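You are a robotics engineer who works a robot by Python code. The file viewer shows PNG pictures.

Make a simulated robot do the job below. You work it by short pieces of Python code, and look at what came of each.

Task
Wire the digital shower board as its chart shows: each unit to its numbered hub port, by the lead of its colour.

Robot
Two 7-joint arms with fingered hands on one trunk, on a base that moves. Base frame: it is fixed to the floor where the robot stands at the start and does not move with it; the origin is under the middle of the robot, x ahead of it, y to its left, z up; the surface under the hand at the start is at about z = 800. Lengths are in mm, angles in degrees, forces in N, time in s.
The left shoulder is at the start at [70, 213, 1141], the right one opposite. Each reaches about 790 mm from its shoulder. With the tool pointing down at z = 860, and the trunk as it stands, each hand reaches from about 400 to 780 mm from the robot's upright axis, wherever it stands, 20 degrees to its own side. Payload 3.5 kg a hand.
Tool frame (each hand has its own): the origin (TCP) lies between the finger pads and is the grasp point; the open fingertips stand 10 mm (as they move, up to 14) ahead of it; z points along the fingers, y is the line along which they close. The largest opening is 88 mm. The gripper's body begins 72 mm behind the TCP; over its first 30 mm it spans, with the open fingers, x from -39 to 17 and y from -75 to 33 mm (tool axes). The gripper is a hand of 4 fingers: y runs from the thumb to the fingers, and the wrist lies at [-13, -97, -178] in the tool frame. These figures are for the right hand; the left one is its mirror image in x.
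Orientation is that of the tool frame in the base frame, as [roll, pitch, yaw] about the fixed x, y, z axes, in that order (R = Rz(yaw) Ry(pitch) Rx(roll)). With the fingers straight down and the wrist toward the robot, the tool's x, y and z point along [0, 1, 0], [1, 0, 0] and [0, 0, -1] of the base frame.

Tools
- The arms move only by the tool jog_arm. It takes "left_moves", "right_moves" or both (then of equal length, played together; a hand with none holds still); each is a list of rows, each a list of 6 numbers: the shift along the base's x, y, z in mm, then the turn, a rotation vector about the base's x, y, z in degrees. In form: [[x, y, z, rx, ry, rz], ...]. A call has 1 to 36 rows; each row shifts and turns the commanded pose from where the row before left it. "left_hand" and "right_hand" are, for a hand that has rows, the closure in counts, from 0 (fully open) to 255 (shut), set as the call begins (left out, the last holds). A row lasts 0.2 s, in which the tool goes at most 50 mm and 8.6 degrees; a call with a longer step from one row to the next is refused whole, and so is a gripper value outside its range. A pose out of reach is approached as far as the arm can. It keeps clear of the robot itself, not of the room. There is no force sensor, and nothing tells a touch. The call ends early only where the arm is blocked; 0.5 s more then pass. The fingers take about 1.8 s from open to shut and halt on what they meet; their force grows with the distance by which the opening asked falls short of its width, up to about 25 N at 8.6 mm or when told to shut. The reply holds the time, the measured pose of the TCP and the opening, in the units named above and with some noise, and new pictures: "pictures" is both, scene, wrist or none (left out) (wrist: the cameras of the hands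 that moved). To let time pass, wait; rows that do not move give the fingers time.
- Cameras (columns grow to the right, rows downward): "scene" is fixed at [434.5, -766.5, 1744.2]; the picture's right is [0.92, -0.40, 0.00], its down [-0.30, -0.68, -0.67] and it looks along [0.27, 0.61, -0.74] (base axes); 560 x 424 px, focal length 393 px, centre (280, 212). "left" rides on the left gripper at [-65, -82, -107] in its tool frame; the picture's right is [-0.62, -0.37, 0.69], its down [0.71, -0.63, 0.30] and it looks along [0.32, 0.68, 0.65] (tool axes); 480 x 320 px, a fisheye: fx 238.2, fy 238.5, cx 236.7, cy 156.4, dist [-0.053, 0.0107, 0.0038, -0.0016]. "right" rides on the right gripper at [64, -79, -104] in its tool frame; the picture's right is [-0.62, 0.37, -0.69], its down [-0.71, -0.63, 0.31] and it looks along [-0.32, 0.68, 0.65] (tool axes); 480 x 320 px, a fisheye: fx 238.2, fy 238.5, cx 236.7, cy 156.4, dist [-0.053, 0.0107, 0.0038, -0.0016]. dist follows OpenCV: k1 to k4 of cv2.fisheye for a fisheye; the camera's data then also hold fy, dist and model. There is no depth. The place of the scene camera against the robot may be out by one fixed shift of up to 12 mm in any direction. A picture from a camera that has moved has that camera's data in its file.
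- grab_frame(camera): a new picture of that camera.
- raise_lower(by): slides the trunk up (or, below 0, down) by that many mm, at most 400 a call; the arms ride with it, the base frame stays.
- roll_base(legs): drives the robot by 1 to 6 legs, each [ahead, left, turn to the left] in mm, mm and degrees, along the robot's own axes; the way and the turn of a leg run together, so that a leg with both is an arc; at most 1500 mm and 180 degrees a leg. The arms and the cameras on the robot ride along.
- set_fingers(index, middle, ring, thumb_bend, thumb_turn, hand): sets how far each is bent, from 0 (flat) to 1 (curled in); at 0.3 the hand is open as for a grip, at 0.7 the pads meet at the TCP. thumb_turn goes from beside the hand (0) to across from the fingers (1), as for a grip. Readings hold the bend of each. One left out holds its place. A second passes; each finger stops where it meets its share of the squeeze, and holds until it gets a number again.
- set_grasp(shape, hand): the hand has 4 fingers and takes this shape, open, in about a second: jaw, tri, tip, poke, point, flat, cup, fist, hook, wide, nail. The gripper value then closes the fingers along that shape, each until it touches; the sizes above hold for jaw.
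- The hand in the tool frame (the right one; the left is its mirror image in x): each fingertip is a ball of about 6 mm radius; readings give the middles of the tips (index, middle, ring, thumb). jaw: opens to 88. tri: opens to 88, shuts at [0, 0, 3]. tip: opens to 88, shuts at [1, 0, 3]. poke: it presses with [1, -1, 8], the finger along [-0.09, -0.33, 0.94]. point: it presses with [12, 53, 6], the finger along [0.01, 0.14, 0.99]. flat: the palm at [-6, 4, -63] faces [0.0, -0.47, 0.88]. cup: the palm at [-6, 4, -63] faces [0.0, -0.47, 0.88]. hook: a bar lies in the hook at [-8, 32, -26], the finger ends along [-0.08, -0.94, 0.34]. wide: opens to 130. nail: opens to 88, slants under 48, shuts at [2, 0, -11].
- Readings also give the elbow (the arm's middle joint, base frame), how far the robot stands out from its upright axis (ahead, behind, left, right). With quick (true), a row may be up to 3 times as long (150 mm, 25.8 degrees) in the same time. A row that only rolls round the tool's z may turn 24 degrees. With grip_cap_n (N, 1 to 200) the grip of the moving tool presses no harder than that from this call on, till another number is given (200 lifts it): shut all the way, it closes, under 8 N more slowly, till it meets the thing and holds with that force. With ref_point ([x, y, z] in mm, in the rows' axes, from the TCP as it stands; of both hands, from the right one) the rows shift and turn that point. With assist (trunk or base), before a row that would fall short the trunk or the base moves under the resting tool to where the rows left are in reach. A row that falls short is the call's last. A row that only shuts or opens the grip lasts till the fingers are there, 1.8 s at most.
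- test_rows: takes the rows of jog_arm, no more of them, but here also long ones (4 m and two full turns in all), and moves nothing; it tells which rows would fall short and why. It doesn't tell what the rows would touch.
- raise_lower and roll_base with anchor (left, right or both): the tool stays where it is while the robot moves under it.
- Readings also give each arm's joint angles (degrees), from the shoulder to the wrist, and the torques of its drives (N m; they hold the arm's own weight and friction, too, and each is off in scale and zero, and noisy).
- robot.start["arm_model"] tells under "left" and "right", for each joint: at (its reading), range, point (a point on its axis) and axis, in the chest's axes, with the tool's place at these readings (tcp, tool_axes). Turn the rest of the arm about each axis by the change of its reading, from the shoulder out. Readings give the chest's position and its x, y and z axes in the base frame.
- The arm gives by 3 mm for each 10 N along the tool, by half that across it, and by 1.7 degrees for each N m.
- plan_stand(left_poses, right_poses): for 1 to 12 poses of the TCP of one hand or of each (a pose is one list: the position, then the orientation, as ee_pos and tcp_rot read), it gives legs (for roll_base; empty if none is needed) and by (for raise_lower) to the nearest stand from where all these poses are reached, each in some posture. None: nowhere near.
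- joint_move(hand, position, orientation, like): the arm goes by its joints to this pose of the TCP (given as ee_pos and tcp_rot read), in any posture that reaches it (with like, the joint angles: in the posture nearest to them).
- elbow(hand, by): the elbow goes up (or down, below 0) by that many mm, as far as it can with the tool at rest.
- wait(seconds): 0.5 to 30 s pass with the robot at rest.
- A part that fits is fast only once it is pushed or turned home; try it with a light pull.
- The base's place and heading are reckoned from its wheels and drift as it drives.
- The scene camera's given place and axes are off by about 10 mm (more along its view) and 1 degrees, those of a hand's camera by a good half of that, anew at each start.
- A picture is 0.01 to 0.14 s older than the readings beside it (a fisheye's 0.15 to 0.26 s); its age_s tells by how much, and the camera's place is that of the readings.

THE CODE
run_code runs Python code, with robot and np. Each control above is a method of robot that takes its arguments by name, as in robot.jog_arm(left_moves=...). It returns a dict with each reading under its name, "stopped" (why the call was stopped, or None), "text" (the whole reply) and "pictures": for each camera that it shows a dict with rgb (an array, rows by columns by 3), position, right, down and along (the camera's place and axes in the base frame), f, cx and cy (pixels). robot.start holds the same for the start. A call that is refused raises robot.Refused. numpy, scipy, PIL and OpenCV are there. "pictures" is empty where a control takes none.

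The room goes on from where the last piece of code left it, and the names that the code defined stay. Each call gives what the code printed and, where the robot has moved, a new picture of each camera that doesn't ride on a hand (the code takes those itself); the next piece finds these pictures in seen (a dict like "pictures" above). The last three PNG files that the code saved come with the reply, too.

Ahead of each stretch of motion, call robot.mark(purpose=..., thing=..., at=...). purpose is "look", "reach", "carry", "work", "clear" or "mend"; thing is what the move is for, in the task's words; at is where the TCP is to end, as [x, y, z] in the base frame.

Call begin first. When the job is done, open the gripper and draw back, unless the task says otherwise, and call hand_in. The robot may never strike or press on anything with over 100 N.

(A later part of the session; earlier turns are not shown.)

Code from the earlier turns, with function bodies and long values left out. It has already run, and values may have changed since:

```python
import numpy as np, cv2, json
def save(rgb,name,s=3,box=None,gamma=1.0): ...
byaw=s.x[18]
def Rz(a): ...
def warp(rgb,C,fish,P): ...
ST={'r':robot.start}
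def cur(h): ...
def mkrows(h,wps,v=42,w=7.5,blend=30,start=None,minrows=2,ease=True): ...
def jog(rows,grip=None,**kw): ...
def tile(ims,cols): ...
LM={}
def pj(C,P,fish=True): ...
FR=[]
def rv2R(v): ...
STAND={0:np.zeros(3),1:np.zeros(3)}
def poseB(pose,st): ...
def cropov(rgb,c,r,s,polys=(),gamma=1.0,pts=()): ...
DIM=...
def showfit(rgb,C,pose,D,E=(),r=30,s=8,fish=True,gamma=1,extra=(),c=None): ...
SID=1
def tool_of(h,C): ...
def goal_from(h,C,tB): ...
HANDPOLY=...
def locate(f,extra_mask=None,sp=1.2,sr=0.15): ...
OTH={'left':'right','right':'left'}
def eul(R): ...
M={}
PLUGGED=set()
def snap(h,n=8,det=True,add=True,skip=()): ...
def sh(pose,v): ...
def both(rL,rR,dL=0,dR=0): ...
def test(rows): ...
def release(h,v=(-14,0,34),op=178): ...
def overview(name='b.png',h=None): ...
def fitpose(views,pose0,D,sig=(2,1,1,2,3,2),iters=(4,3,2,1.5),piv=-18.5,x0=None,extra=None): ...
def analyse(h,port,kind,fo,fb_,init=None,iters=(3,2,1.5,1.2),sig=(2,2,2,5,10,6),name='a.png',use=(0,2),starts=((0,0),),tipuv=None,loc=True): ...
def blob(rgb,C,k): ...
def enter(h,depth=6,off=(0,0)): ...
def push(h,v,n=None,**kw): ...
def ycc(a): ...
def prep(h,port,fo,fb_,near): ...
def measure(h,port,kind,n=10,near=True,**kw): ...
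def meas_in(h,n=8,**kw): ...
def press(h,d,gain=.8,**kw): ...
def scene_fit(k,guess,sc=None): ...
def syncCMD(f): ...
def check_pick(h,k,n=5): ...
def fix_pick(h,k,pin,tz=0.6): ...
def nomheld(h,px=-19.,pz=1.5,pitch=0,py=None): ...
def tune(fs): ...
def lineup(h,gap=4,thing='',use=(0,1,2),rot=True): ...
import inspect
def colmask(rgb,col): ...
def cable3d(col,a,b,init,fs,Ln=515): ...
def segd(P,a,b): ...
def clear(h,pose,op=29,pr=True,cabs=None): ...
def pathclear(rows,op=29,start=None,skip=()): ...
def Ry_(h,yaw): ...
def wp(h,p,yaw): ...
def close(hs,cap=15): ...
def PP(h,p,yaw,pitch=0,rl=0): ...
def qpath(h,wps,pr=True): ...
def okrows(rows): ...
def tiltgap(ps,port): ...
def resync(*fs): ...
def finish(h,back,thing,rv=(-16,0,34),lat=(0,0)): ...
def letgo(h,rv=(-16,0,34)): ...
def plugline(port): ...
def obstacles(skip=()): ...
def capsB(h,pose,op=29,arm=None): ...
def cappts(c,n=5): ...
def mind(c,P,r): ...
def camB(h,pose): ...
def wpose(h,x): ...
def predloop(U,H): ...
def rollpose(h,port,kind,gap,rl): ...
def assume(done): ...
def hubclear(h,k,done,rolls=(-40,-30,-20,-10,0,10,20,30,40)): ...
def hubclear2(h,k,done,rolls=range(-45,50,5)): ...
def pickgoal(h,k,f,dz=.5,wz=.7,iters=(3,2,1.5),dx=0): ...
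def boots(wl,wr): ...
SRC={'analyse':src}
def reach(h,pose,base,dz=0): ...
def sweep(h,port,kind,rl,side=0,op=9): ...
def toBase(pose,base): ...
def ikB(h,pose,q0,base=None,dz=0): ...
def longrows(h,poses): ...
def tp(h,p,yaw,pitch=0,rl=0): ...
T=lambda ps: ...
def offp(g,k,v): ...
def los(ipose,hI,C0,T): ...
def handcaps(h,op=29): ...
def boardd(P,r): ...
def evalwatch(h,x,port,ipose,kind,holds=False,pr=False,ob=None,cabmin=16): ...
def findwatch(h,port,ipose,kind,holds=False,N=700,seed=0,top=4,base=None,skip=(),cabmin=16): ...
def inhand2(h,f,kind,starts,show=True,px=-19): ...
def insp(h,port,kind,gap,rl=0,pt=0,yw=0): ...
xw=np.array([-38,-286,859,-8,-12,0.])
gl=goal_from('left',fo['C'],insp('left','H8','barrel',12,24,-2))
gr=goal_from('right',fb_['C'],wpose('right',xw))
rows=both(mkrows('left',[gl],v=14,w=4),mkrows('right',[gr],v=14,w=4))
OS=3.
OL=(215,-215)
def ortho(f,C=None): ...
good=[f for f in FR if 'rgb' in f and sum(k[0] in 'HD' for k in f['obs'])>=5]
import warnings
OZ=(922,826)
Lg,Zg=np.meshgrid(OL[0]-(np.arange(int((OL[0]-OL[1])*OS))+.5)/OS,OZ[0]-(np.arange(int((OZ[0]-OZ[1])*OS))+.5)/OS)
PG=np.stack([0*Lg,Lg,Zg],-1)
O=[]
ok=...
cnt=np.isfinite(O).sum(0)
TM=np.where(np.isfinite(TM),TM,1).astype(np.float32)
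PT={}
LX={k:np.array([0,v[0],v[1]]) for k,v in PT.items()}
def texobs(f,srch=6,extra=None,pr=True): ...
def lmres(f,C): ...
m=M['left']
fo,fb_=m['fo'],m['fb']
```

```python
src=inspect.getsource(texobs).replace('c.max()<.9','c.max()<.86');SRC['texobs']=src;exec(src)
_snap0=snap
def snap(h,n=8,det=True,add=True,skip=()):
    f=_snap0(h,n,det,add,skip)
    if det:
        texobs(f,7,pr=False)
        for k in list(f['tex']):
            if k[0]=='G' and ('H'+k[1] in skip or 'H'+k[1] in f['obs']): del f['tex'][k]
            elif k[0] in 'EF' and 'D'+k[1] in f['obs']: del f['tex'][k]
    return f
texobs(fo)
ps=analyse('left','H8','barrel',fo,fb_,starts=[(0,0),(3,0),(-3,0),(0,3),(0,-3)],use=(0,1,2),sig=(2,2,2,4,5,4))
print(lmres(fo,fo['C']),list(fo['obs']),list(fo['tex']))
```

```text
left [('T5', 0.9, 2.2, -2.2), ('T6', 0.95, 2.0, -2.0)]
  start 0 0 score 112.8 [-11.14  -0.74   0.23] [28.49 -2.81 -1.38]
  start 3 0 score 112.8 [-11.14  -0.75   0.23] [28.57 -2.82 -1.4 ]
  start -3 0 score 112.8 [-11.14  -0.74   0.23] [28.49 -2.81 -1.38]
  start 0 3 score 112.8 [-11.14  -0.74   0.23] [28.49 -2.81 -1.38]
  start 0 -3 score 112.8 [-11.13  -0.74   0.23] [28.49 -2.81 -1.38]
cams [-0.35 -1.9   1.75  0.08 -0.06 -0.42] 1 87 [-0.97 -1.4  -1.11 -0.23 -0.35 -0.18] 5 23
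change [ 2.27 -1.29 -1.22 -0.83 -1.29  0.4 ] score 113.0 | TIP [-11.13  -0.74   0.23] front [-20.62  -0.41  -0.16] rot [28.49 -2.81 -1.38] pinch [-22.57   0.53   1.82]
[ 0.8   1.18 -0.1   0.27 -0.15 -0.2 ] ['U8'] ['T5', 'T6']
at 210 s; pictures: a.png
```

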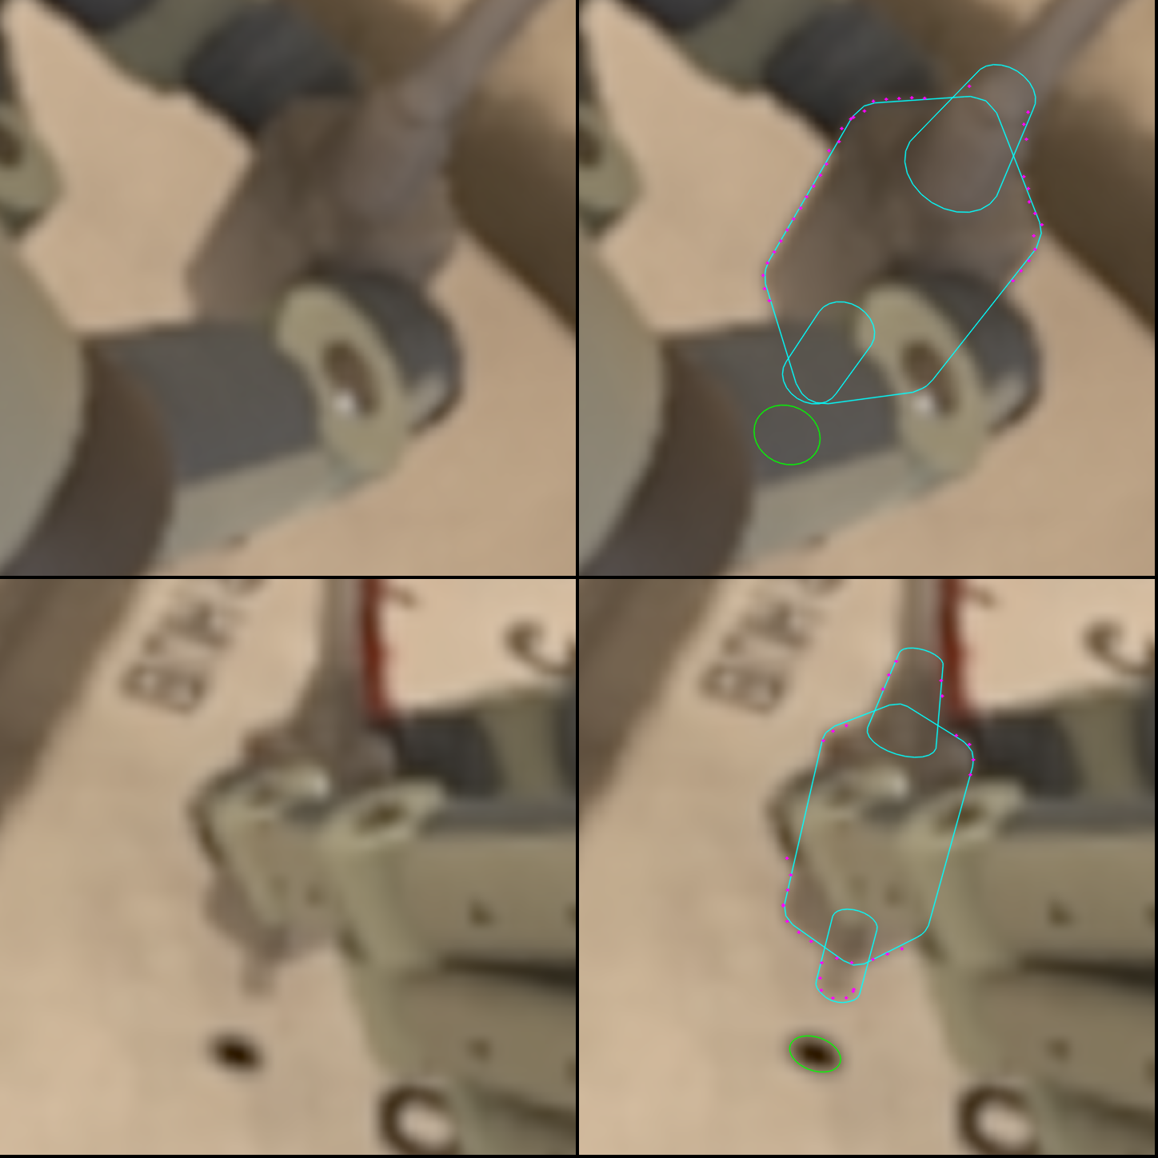

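```python
def axis_err(ps):
    a=ps[1][:,0];return np.degrees([-np.arcsin(a[2]),np.arcsin(a[1])])   # pitch (nose down +), yaw (nose left +)
def aim(h,gap,frac=1.0,rot=True,off=(0,0)):
    m=M[h];ps=m['ps'];D=DIM[m['kind']]
    if m['kind']=='usb': rv=-eul(ps[1])
    else: e=axis_err(ps);rv=-np.array([0,e[0],e[1]])
    dR=rv2R(rv*frac*float(rot));tip=ps[0]+ps[1]@[D['sl'],0,0];p,R=tool_of(h,m['fo']['C'])
    tB=(LM[m['port']]+[-gap,off[0],off[1]]+dR@(p-tip),dR@R)
    A=Rz(byaw-STAND[SID][2]);return m['cmd'][0]+A@(tB[0]-p),A@dR@A.T@m['cmd'][1]
def tiltgap(ps,port):
    e=np.radians(np.abs(axis_err(ps)));return -(ps[0][0]-LM[port][0])-7*e[1]-6*e[0]
print(axis_err(ps))
ps=lineup('left',3,'grey lead into hub port 8',rot=False,use=(0,2));print(axis_err(ps),ST['r']['left_fingertips'][::3])
```

```text
[-2.36 -2.01]
t 211.1 left err [-0.84  4.89 -1.53  0.12  0.03  0.04] open 12.7 q [102.7, -3.2, 31.7, 75.7, 21.2, 2.1, -96.6] chest z 1238.7
watcher shift [ 0.14 -0.19]
cams [-1.83 -3.11  0.5  -0.05 -0.04 -0.38] 1 85 [-0.46 -1.48 -0.95 -0.28 -0.29 -0.19] 4 24
change [ 0.39  0.03  0.14  4.38 -0.76  0.2 ] score 100.0 | TIP [-4.57 -1.03 -0.1 ] front [-14.05  -0.68  -0.62] rot [32.81 -3.63 -1.19] pinch [-22.94   0.64   1.7 ]
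[-3.1  -2.14] [[-0.9, 10.8, 2.6], [3.1, -13.3, 2.1]]
at 211 s; pictures: scene, a.png
```

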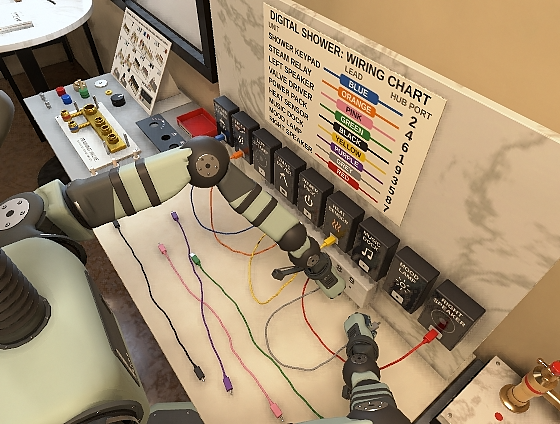

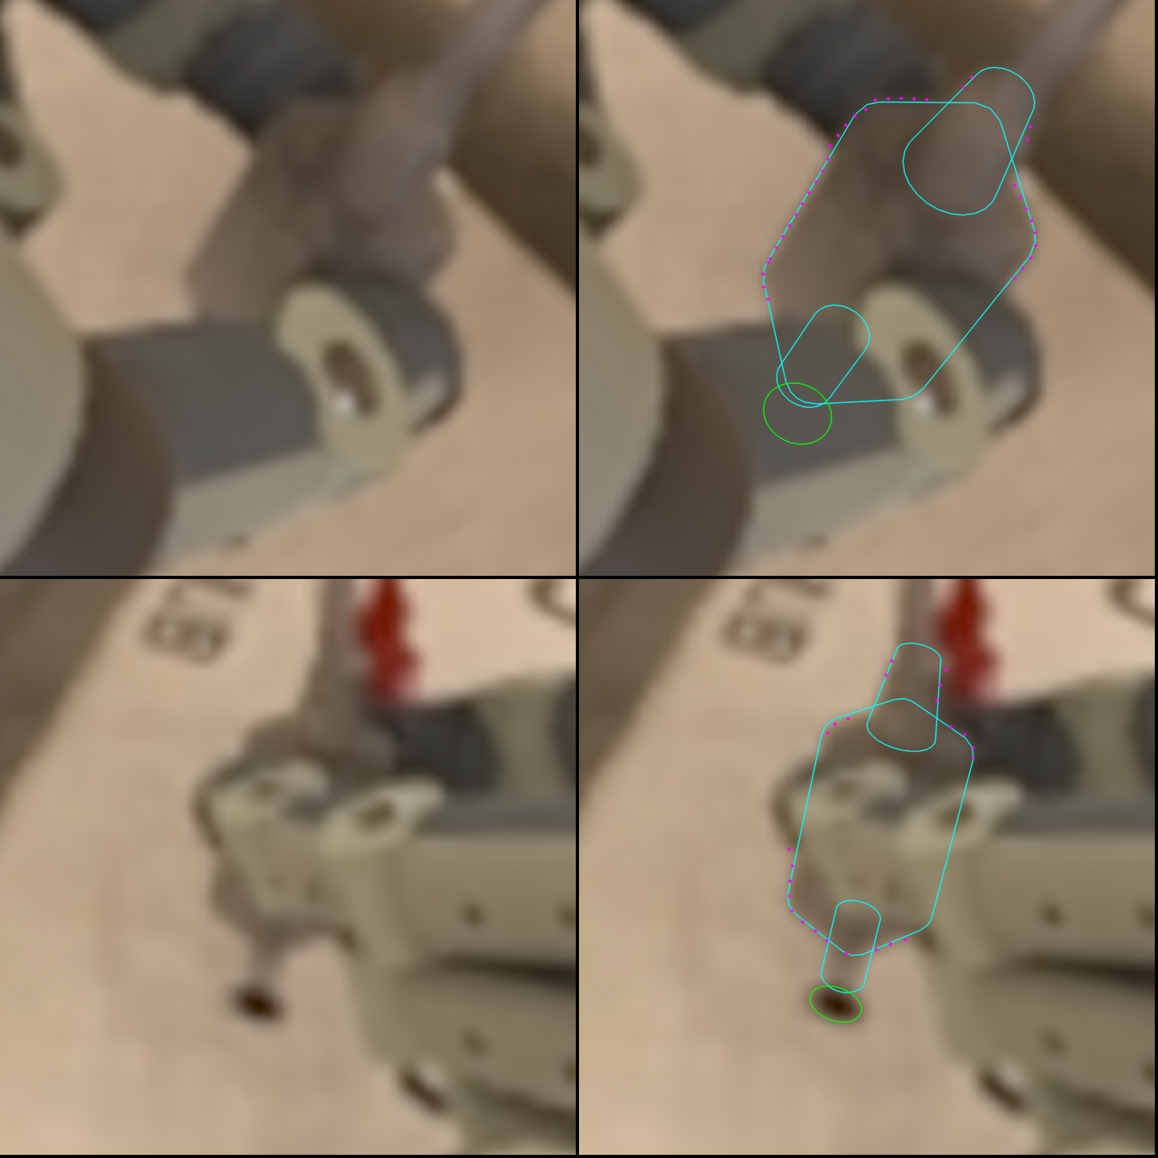

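```python
m=M['left'];fo2,fb2=m['fo'],m['fb'];print(fo2['obs'].keys(),fo2['tex'].keys(),lmres(fo2,fo2['C']))
def ov(f):
    g=ortho(f)[0];return np.stack([g,TM,TM],-1)[:,600:1250]*240
save(np.vstack([ov(fo),ov(fo2),ov(fb2)]),'a.png',1.5)
print(tool_of('left',fo['C'])[0],tool_of('left',fo2['C'])[0],poseB(fo['cmd'],SID)[0],poseB(fo2['cmd'],SID)[0])
```

```text
dict_keys(['U8']) dict_keys(['T5', 'T6']) [ 0.78  1.29 -0.01  0.13 -0.11 -0.31]
[ -44.75 -136.33  873.95] [ -38.56 -136.51  873.1 ] [ -45.04 -139.11  874.36] [ -36.91 -138.36  874.13]
at 211 s; pictures: a.png
```

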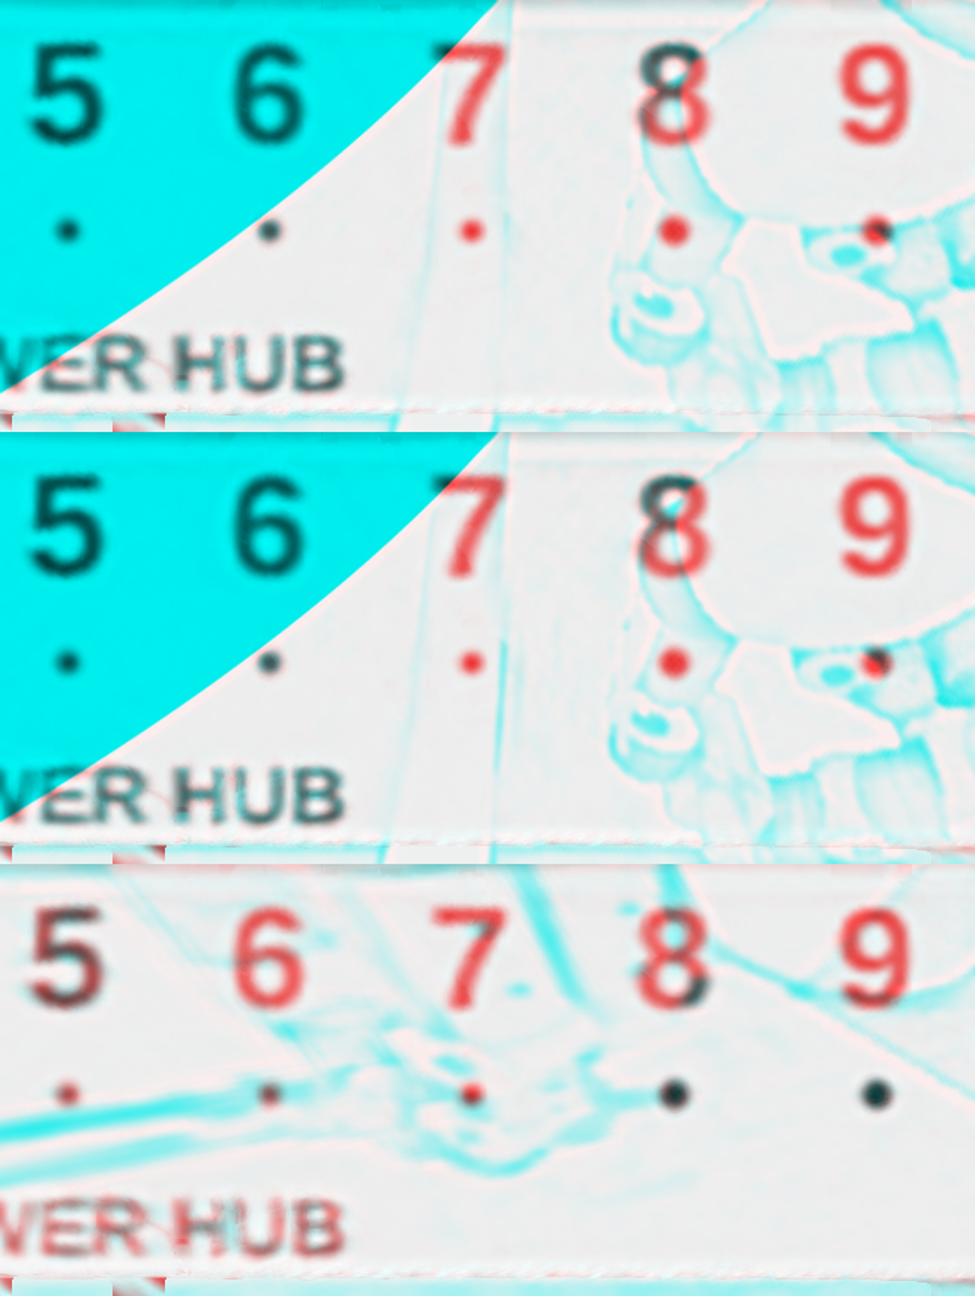

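```python
r=enter('left',5.5)
ps=measure('left','H8','barrel',iters=(2,1.5,1.2),sig=(2,1,1,3,3,3),use=(0,2));print(axis_err(ps))
```

```text
t 212.5 left err [-2.99  3.6  -1.74  0.11  0.13 -0.16] open 12.0 q [102.0, -3.5, 31.2, 73.2, 20.8, 0.2, -97.4] chest z 1238.7
[[-0.9, 10.8, 2.6], [2.0, -12.9, 1.8]] F [2.77 0.45 2.11]
watcher shift [-0.05 -0.2 ]
cams [-0.87 -3.07  0.85 -0.04 -0.05 -0.25] 1 86 [-0.87 -1.71 -1.13 -0.23 -0.46 -0.18] 4 27
change [-2.2   0.17 -0.13 -0.85  0.37  1.21] score 90.0 | TIP [1.92 0.07 0.12] front [-7.56  0.24 -0.44] rot [31.95 -3.54 -0.02] pinch [-20.74   0.49   1.83]
[-3.35 -0.98]
at 212 s; pictures: scene, a.png
```

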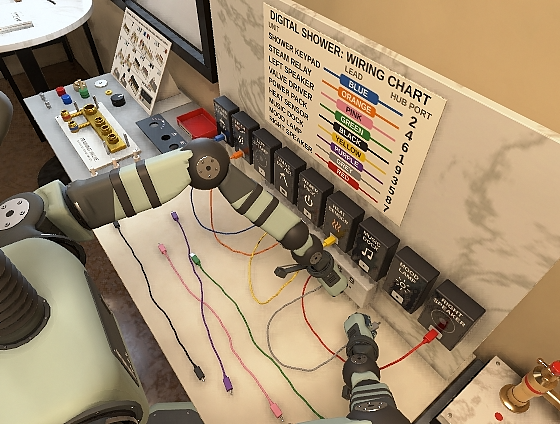

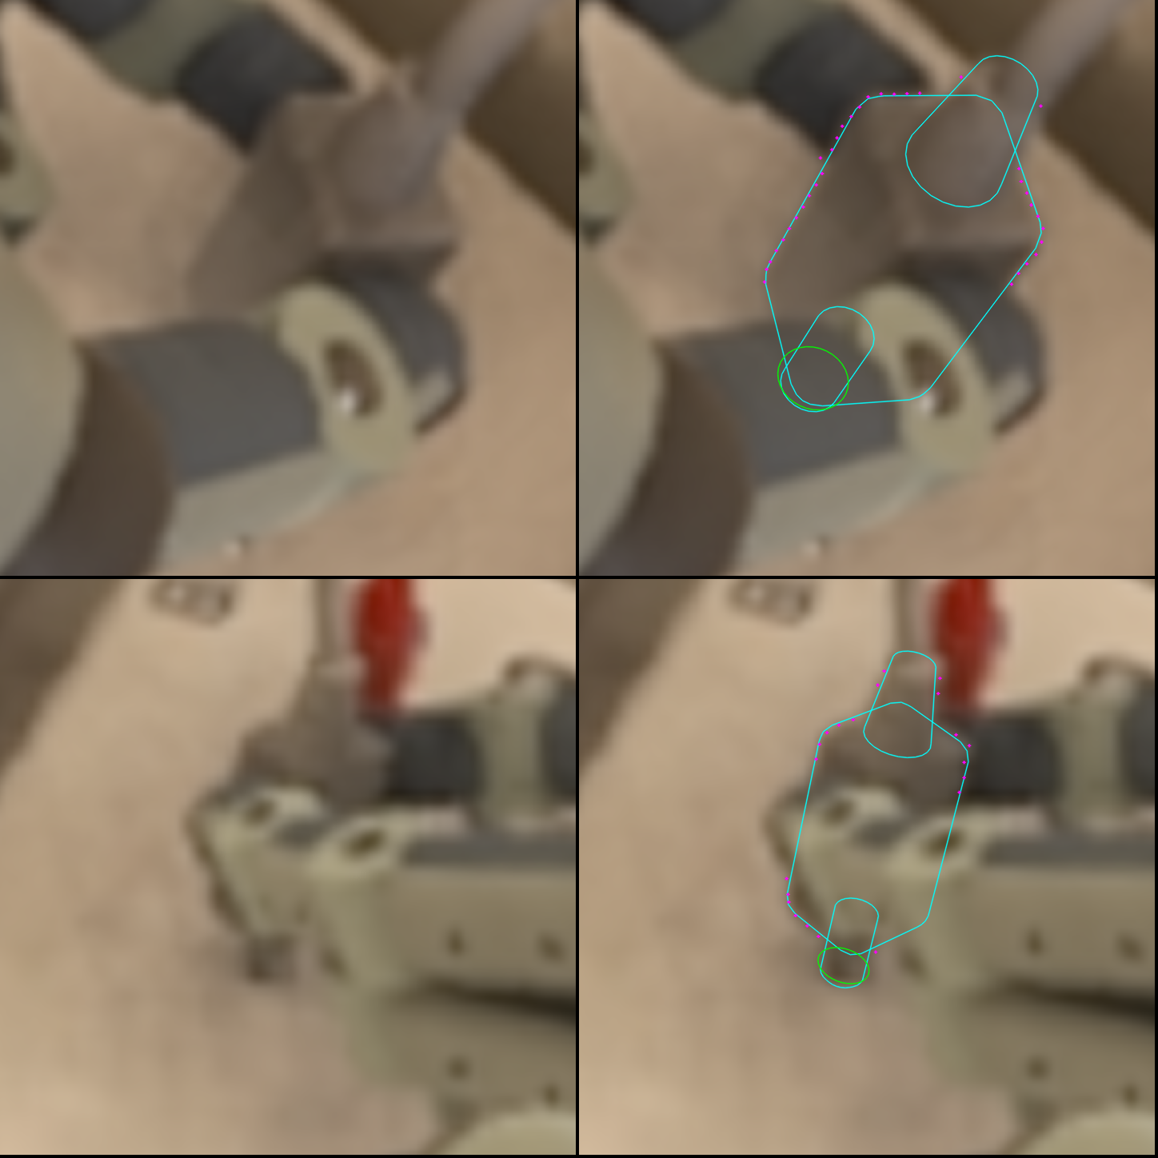

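```python
r=push('left',[8,0.3,1.2],n=4,grip_cap_n=13)
ps=meas_in('left');print('gap',tiltgap(ps,'H8'),axis_err(ps))
```

```text
t 213.8 left err [-5.65  2.66 -1.44  0.1   0.23  0.04] open 11.4 q [101.2, -3.9, 30.8, 70.5, 20.6, -1.7, -97.8] chest z 1238.5
[[-2.0, 7.5, 2.6], [8.0, -12.1, 1.0]] F [10.57 -2.24 -1.08]
watcher shift [-0.54  0.26]
IN: score 82.0 front [-5.45  0.96 -0.69] +- 0.19 depth 4.0 rot [40.85  3.71 -6.61] pinch [-17.86  -0.54   0.96]
gap 4.276320960339041 [ 5.65 -4.78]
at 214 s; pictures: scene, a.png
```

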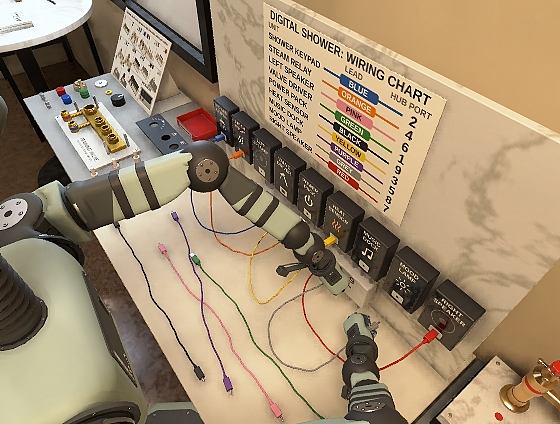

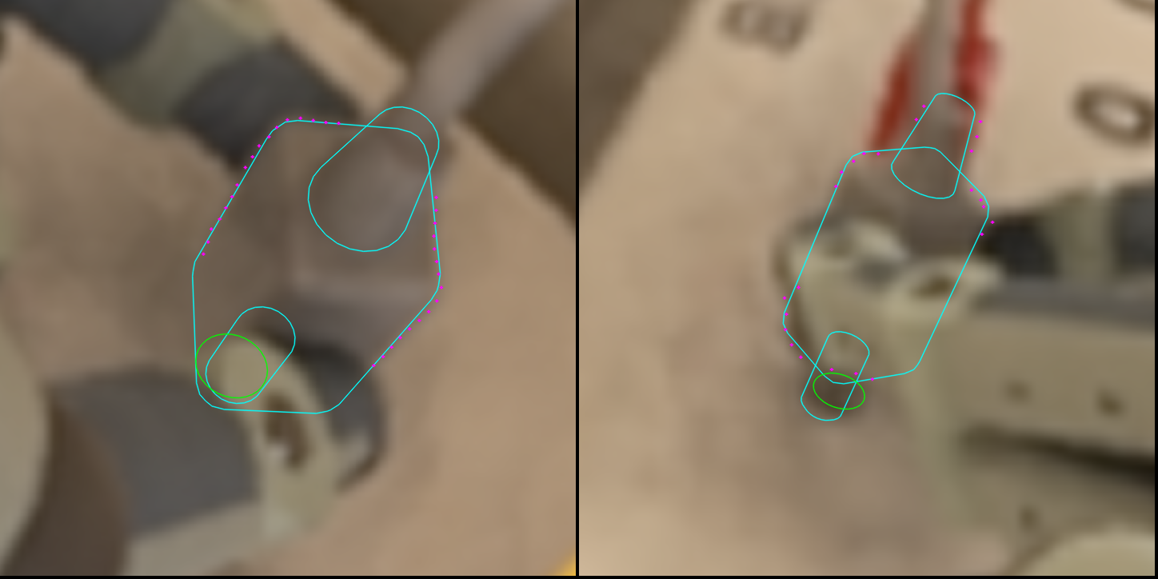

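```python
r=push('left',[0,-1.2,-1.0],n=3,grip_cap_n=8)
ps=measure('left','H8','barrel',iters=(3,2,1.5,1.2),sig=(2,1.5,1.5,6,6,6),use=(0,2),starts=[(0,0),(-4,4),(-4,0),(0,5)]);print(axis_err(ps))
```

```text
t 214.7 left err [-3.1   3.03 -0.54  0.17  0.44 -0.21] open 11.0 q [101.1, -4.2, 30.9, 69.9, 20.6, -2.1, -97.8] chest z 1239.1
[[-2.0, 7.5, 2.6], [4.9, -13.3, 1.7]] F [ 9.17 -0.85 -0.14]
watcher shift [-0.29  0.09]
  start 0 0 score 77.8 [ 5.5  -1.85 -0.57] [33.68  1.2  -5.72]
  start -4 4 score 78.1 [ 5.49 -1.86 -0.65] [33.86  1.35 -5.81]
  start -4 0 score 78.2 [ 5.51 -1.85 -0.63] [33.77  1.27 -5.74]
  start 0 5 score 78.2 [ 5.54 -1.84 -0.56] [33.6   1.13 -5.66]
cams [-1.93 -2.39  0.38 -0.09 -0.03 -0.2 ] 1 87 [ 0.85 -1.93 -2.08 -0.14 -0.13  0.09] 6 10
change [-0.07  0.16 -0.17 -7.19 -2.59  1.85] score 78.0 | TIP [ 5.54 -1.84 -0.56] front [-3.92 -1.   -0.11] rot [33.6   1.13 -5.66] pinch [-17.76  -0.85   1.  ]
[ 2.68 -5.02]
at 215 s; pictures: scene, a.png
```

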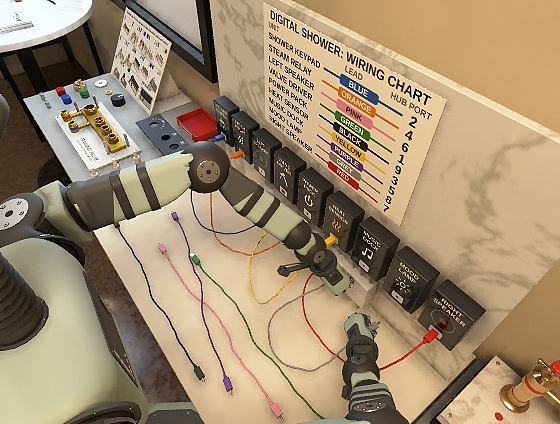

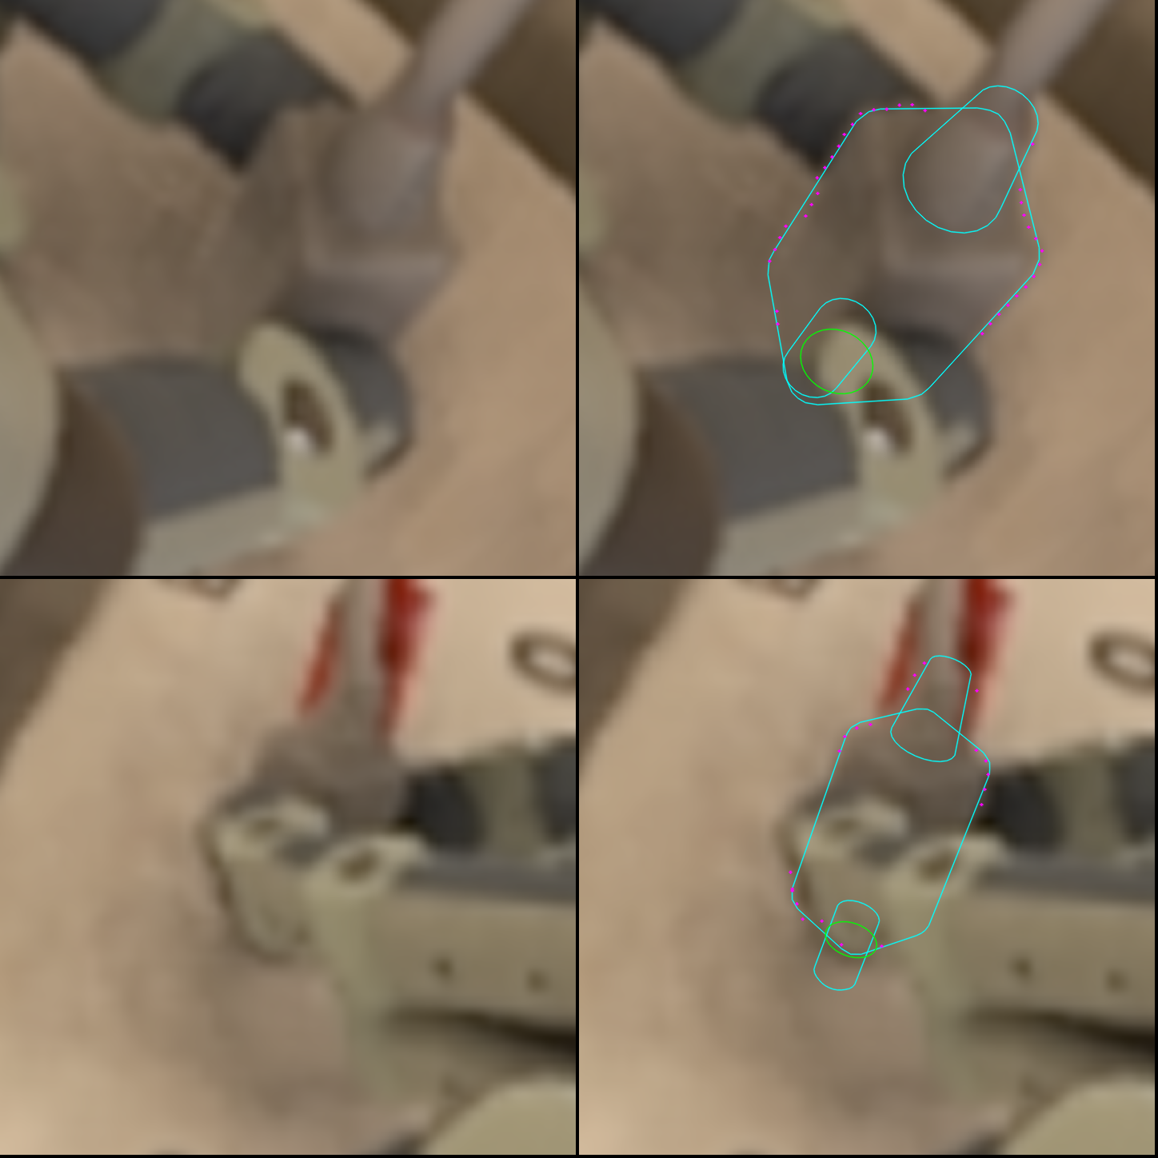

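```python
r=push('left',[6,-1.3,-0.7],n=4,grip_cap_n=9)
ps=meas_in('left');print('gap',tiltgap(ps,'H8'),axis_err(ps))
```

```text
t 215.9 left err [-4.34  2.66  0.96  0.17  0.44 -0.11] open 10.8 q [100.3, -4.7, 30.6, 67.6, 20.4, -3.4, -98.1] chest z 1239.0
[[-2.0, 7.5, 2.6], [4.2, -13.6, 2.7]] F [10.57 -1.41 -1.53]
watcher shift [-0.4   0.06]
IN: score 95.0 front [ 0.07 -1.07 -0.2 ] +- 0.14 depth 9.6 rot [31.81 -1.37 -1.36] pinch [-16.21  -1.19   1.91]
gap -0.368775308613651 [-0.93 -1.66]
at 216 s; pictures: scene, a.png
```

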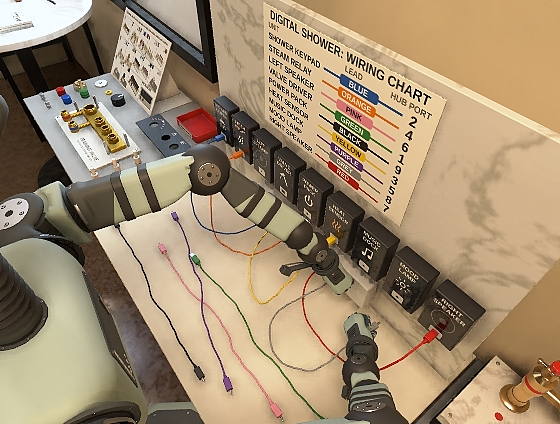

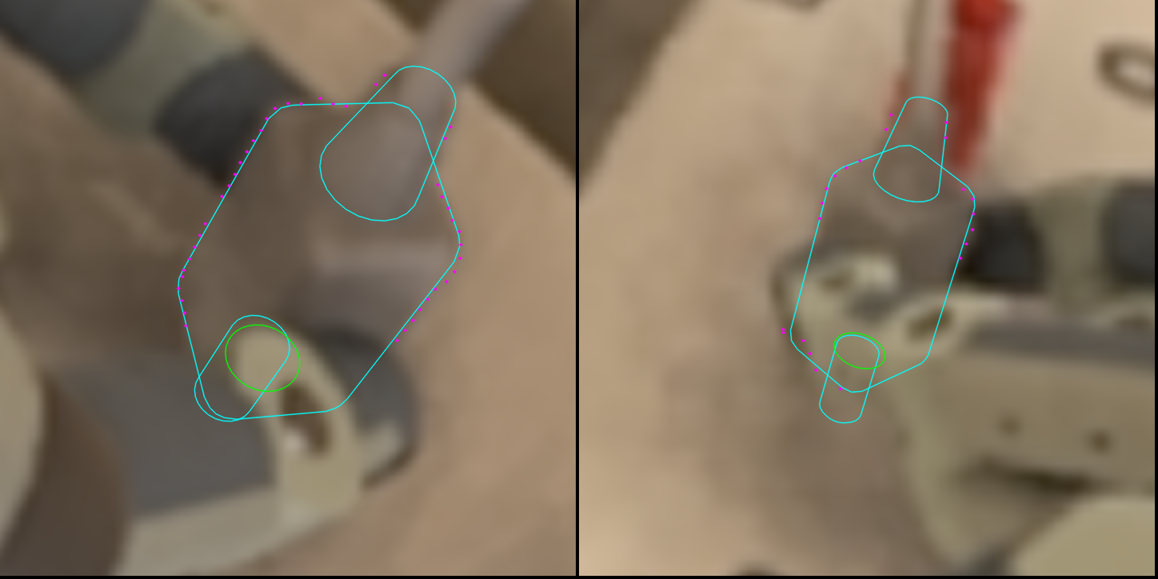

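```python
r=push('left',[3,0,0],n=2)
ps=meas_in('left',front=0);print('gap',tiltgap(ps,'H8'),axis_err(ps))
```

```text
t 216.6 left err [-7.47  2.24 -0.64  0.17  0.44 -0.11] open 10.8 q [100.1, -4.8, 30.5, 67.1, 20.3, -3.7, -98.2] chest z 1239.0
[[-2.0, 7.5, 2.6], [4.2, -13.6, 2.7]] F [12.49 -1.81 -3.57]
watcher shift [-0.47  0.12]
IN: score 88.0 front [ 0.66 -1.43 -0.42] +- 0.16 depth 10.1 rot [30.79 -1.28 -2.1 ] pinch [-15.97  -1.04   2.12]
gap -1.0107662849803998 [-0.66 -2.34]
at 217 s; pictures: scene, a.png
```

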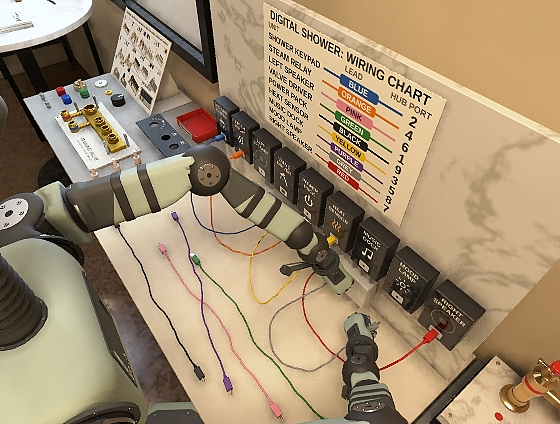

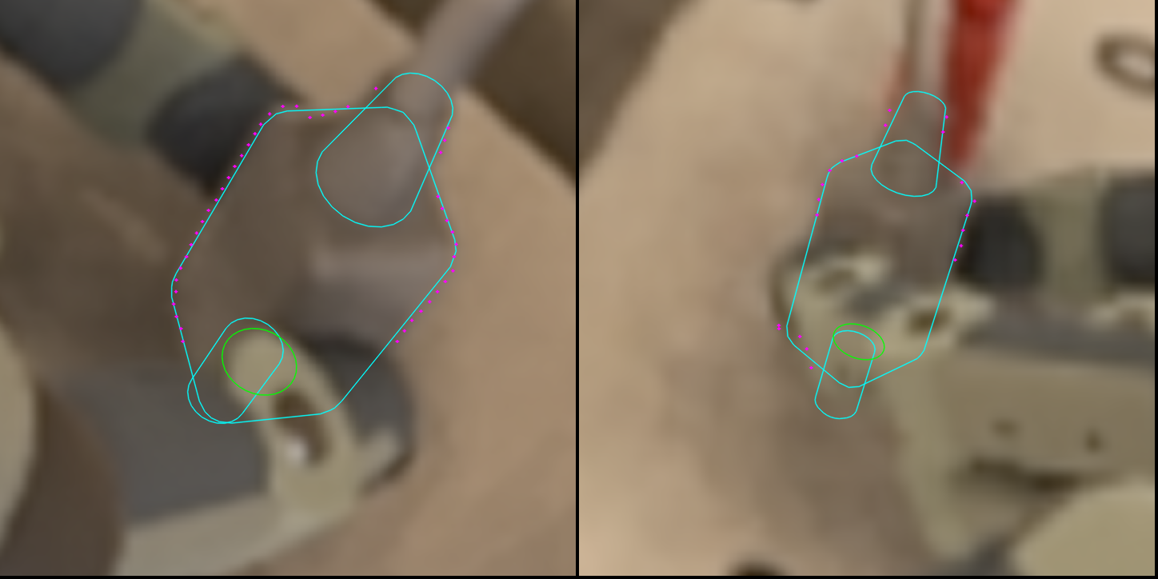

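```python
m=M['left'];fo3,fb3=m['fo'],m['fb']
print(list(fo3['obs']),list(fo3['tex']),lmres(fo3,fo3['C']),fo3['d']);print(list(fb3['obs']),list(fb3['tex']),lmres(fb3,fb3['C']),fb3['d'])
for f in (fb_,fb2,fb3): print(pj(f['C'],LM['H8']),pj(f['C'],LM['H8']+[-30,0,0]),pj(f['C'],LM['H9']),blob(f['rgb'],f['C'],'H9'),f['C'][0])
save(np.vstack([ov(fo3),ov(fb3)]),'a.png',1.5);overview(h='left')
print(tool_of('left',fo3['C'])[0],poseB(fo3['pose'],SID)[0])
```

```text
['U8'] ['T4', 'G6', 'F7'] [ 0.9   1.06 -0.41 -0.75 -0.12  1.08  0.25 -0.29] [-0.2  -3.27  0.78 -0.11 -0.06 -0.23]
['D1', 'D2', 'D3', 'D4', 'D5', 'D6', 'H8'] [] [ 2.54  1.81 -0.73  0.45  0.14  0.37 -1.06 -0.62 -0.44 -0.41  0.88 -0.67 -0.13  0.21] [ 0.36 -3.03 -2.49 -0.05 -0.13  0.  ]
[289.62 112.48] [295.75  93.05] [279.9  137.54] [279.88 137.61] [-182.3  -356.09  878.05]
[289.76 112.28] [295.88  92.8 ] [280.02 137.36] [280.15 137.28] [-181.84 -355.91  878.31]
[289.16 112.6 ] [295.21  93.17] [279.57 137.55] [278.95 137.88] [-182.3  -357.09  878.28]
[ -16.88 -139.06  873.88] [ -16.68 -135.79  873.1 ]
at 217 s; pictures: a.png, b.png
```

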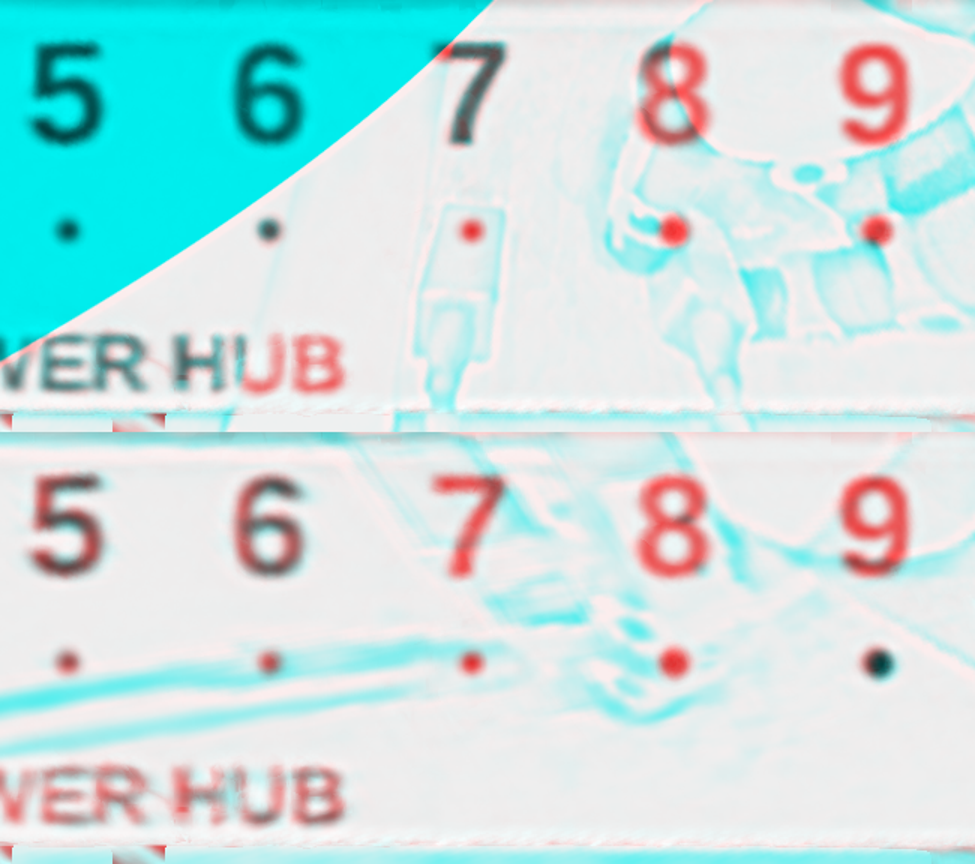

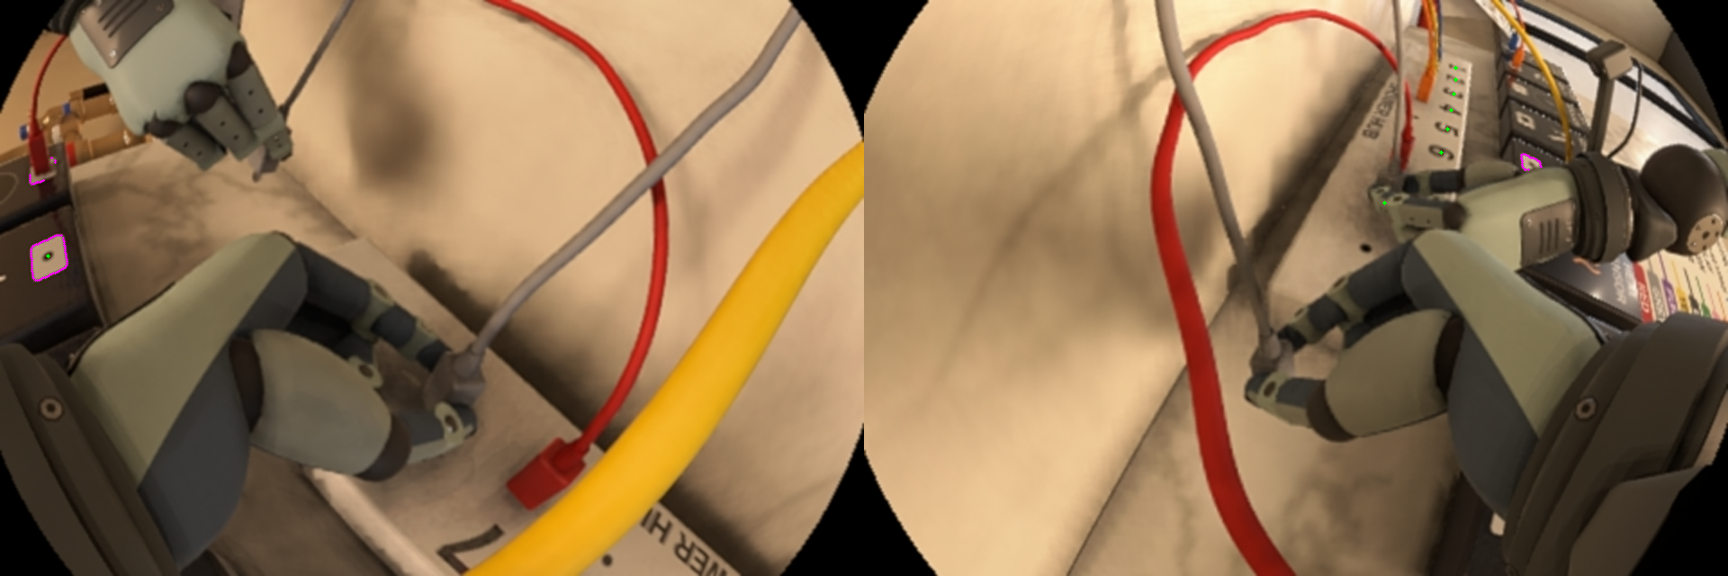

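```python
r=push('left',[2.5,0.7,1.0],n=2,grip_cap_n=10)
ps=meas_in('left',front=0,name=None);print('gap',tiltgap(ps,'H8'),axis_err(ps),tool_of('left',M['left']['fo']['C'])[0])
robot.mark(purpose='work',thing='light pull on the grey plug in hub port 8',at=[float(v) for v in cur('left')[0]])
r=push('left',[-10.5,0,0.5],n=4)
ps=meas_in('left',front=0);print('gap',tiltgap(ps,'H8'),axis_err(ps),tool_of('left',M['left']['fo']['C'])[0])
```

```text
t 217.2 left err [-8.88  1.54 -0.84  0.09  0.43 -0.26] open 11.5 q [99.9, -4.9, 30.3, 66.5, 20.1, -4.4, -98.5] chest z 1237.4
[[-2.3, 7.0, 1.5], [4.2, -13.6, 2.7]] F [17.43 -1.72 -1.37]
watcher shift [-0.49  0.18]
IN: score 95.0 front [ 0.43 -0.62  0.05] +- 0.14 depth 9.9 rot [30.36 -0.97 -0.27] pinch [-14.91  -1.58   1.82]
gap -0.581948999605636 [-0.86 -0.51] [ -16.   -139.08  873.8 ]
t 218.2 left err [-0.8   3.91 -0.64  0.02  0.12 -0.  ] open 10.3 q [100.7, -3.4, 32.6, 69.5, 21.9, -1.7, -99.3] chest z 1237.9
[[-1.1, 9.0, 3.4], [6.1, -12.5, 2.4]] F [ 1.77 -0.29  4.13]
watcher shift [ 0.07 -0.21]
IN: score 101.0 front [-0.   -0.83  0.24] +- 0.15 depth 9.5 rot [30.87 -0.36 -1.16] pinch [-15.46  -1.05   1.5 ]
gap -0.1501195315903201 [-0.04 -1.2 ] [ -17.   -138.48  874.16]
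at 218 s; pictures: scene, a.png
```

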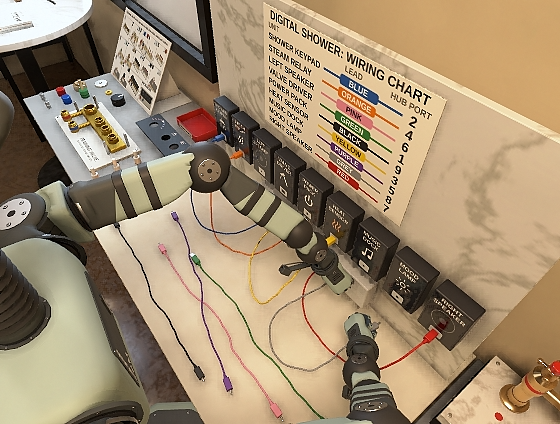

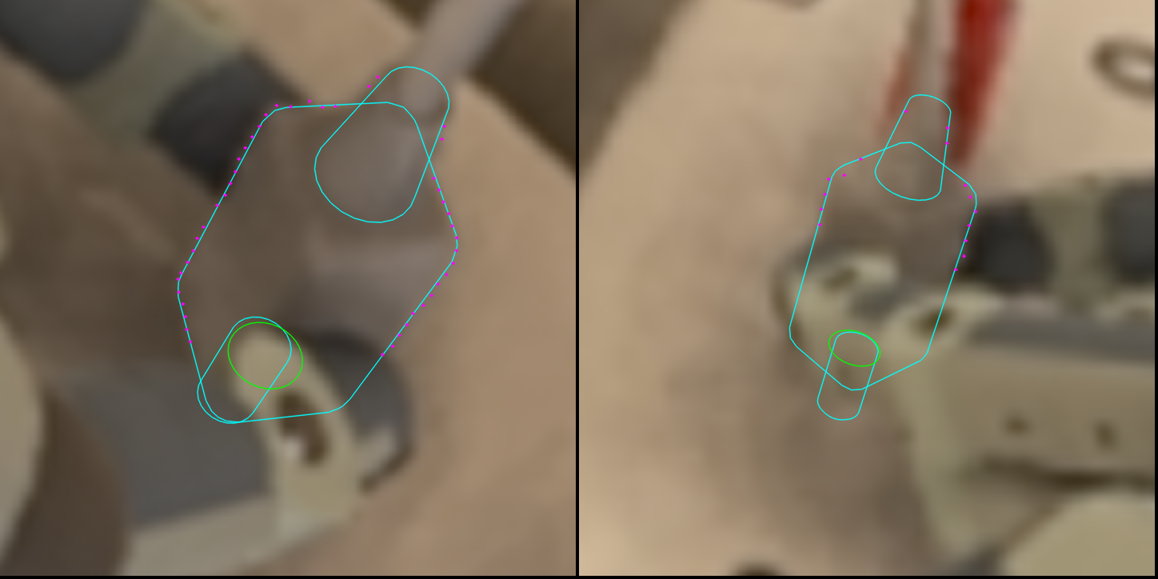

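```python
c0=tool_of('left',M['left']['fo']['C'])
for v in ((0,0,0),(-15,-8,14),(-30,-16,28),(-40,-20,34)): clear('left',sh(c0,v),27)
def seated(port,kind,fs,name='a.png',use=(0,),roll=0):
    D=DIM[kind];p0=(LM[port].copy(),rv2R([roll,0,0]))
    for f in fs: locate(f)
    ps,Es,x,sd=fitpose([(f['rgb'],f['C'],HANDPOLY[f['h']],use) for f in fs],p0,D,sig=(3,.3,.3,2 if kind=='usb' else 20,1.5,1.5),iters=(3,2,1.5),piv=3)
    print(port,'front',ps[0]-LM[port],'rot',eul(ps[1]),'gap',round(tiltgap(ps,port),2));ROLL[port]=eul(ps[1])[0]
    ims=[]
    for f,E in zip(fs,Es):
        c=pj(f['C'],ps[0]+[-12,0,0]);ims+=[cropov(f['rgb'],c,32,9,gamma=.7),showfit(f['rgb'],f['C'],ps,D,E,r=32,s=9,gamma=.7,c=c)]
    if name: save(tile(ims,2),name,1)
    return ps
ROLL={}
def letgo(h,rv=(-16,0,34),op=178):
    m=M[h];port,kind=m['port'],m['kind'];rl=0 if kind=='usb' else eul(m['ps'][1])[0]
    release(h,rv,op);PLUGGED.add(port)
    fo=snap(h,skip=(port,));fb_=snap(OTH[h],skip=(port,));prep(h,port,fo,fb_,True)
    seated(port,kind,[fo,fb_],use=(0,2),roll=rl);M['last']=(fo,fb_);return True
letgo('left',(-32,-18,32))
```

```text
left [ -17. -138.  874.] {'red': (28, 3, [-38.0, -90.0, 871.0]), 'yellow': (-7, 12, [-118.0, -102.0, 945.0])}
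left [ -32. -146.  888.] {'yellow': (15, 12, [-118.0, -102.0, 945.0])}
left [ -47. -154.  902.] {}
left [ -57. -158.  908.] {}
t 220.9 left err [ 1.99  5.23  0.06  0.21 -0.06 -0.11] open 28.0 q [107.8, -3.8, 35.6, 80.1, 25.5, 1.5, -94.2] chest z 1237.9
watcher shift [-0.01 -0.29]
H8 front [ 0.46 -0.03  0.5 ] rot [30.87 -1.46  0.15] gap -0.64
at 221 s; pictures: scene, a.png
```

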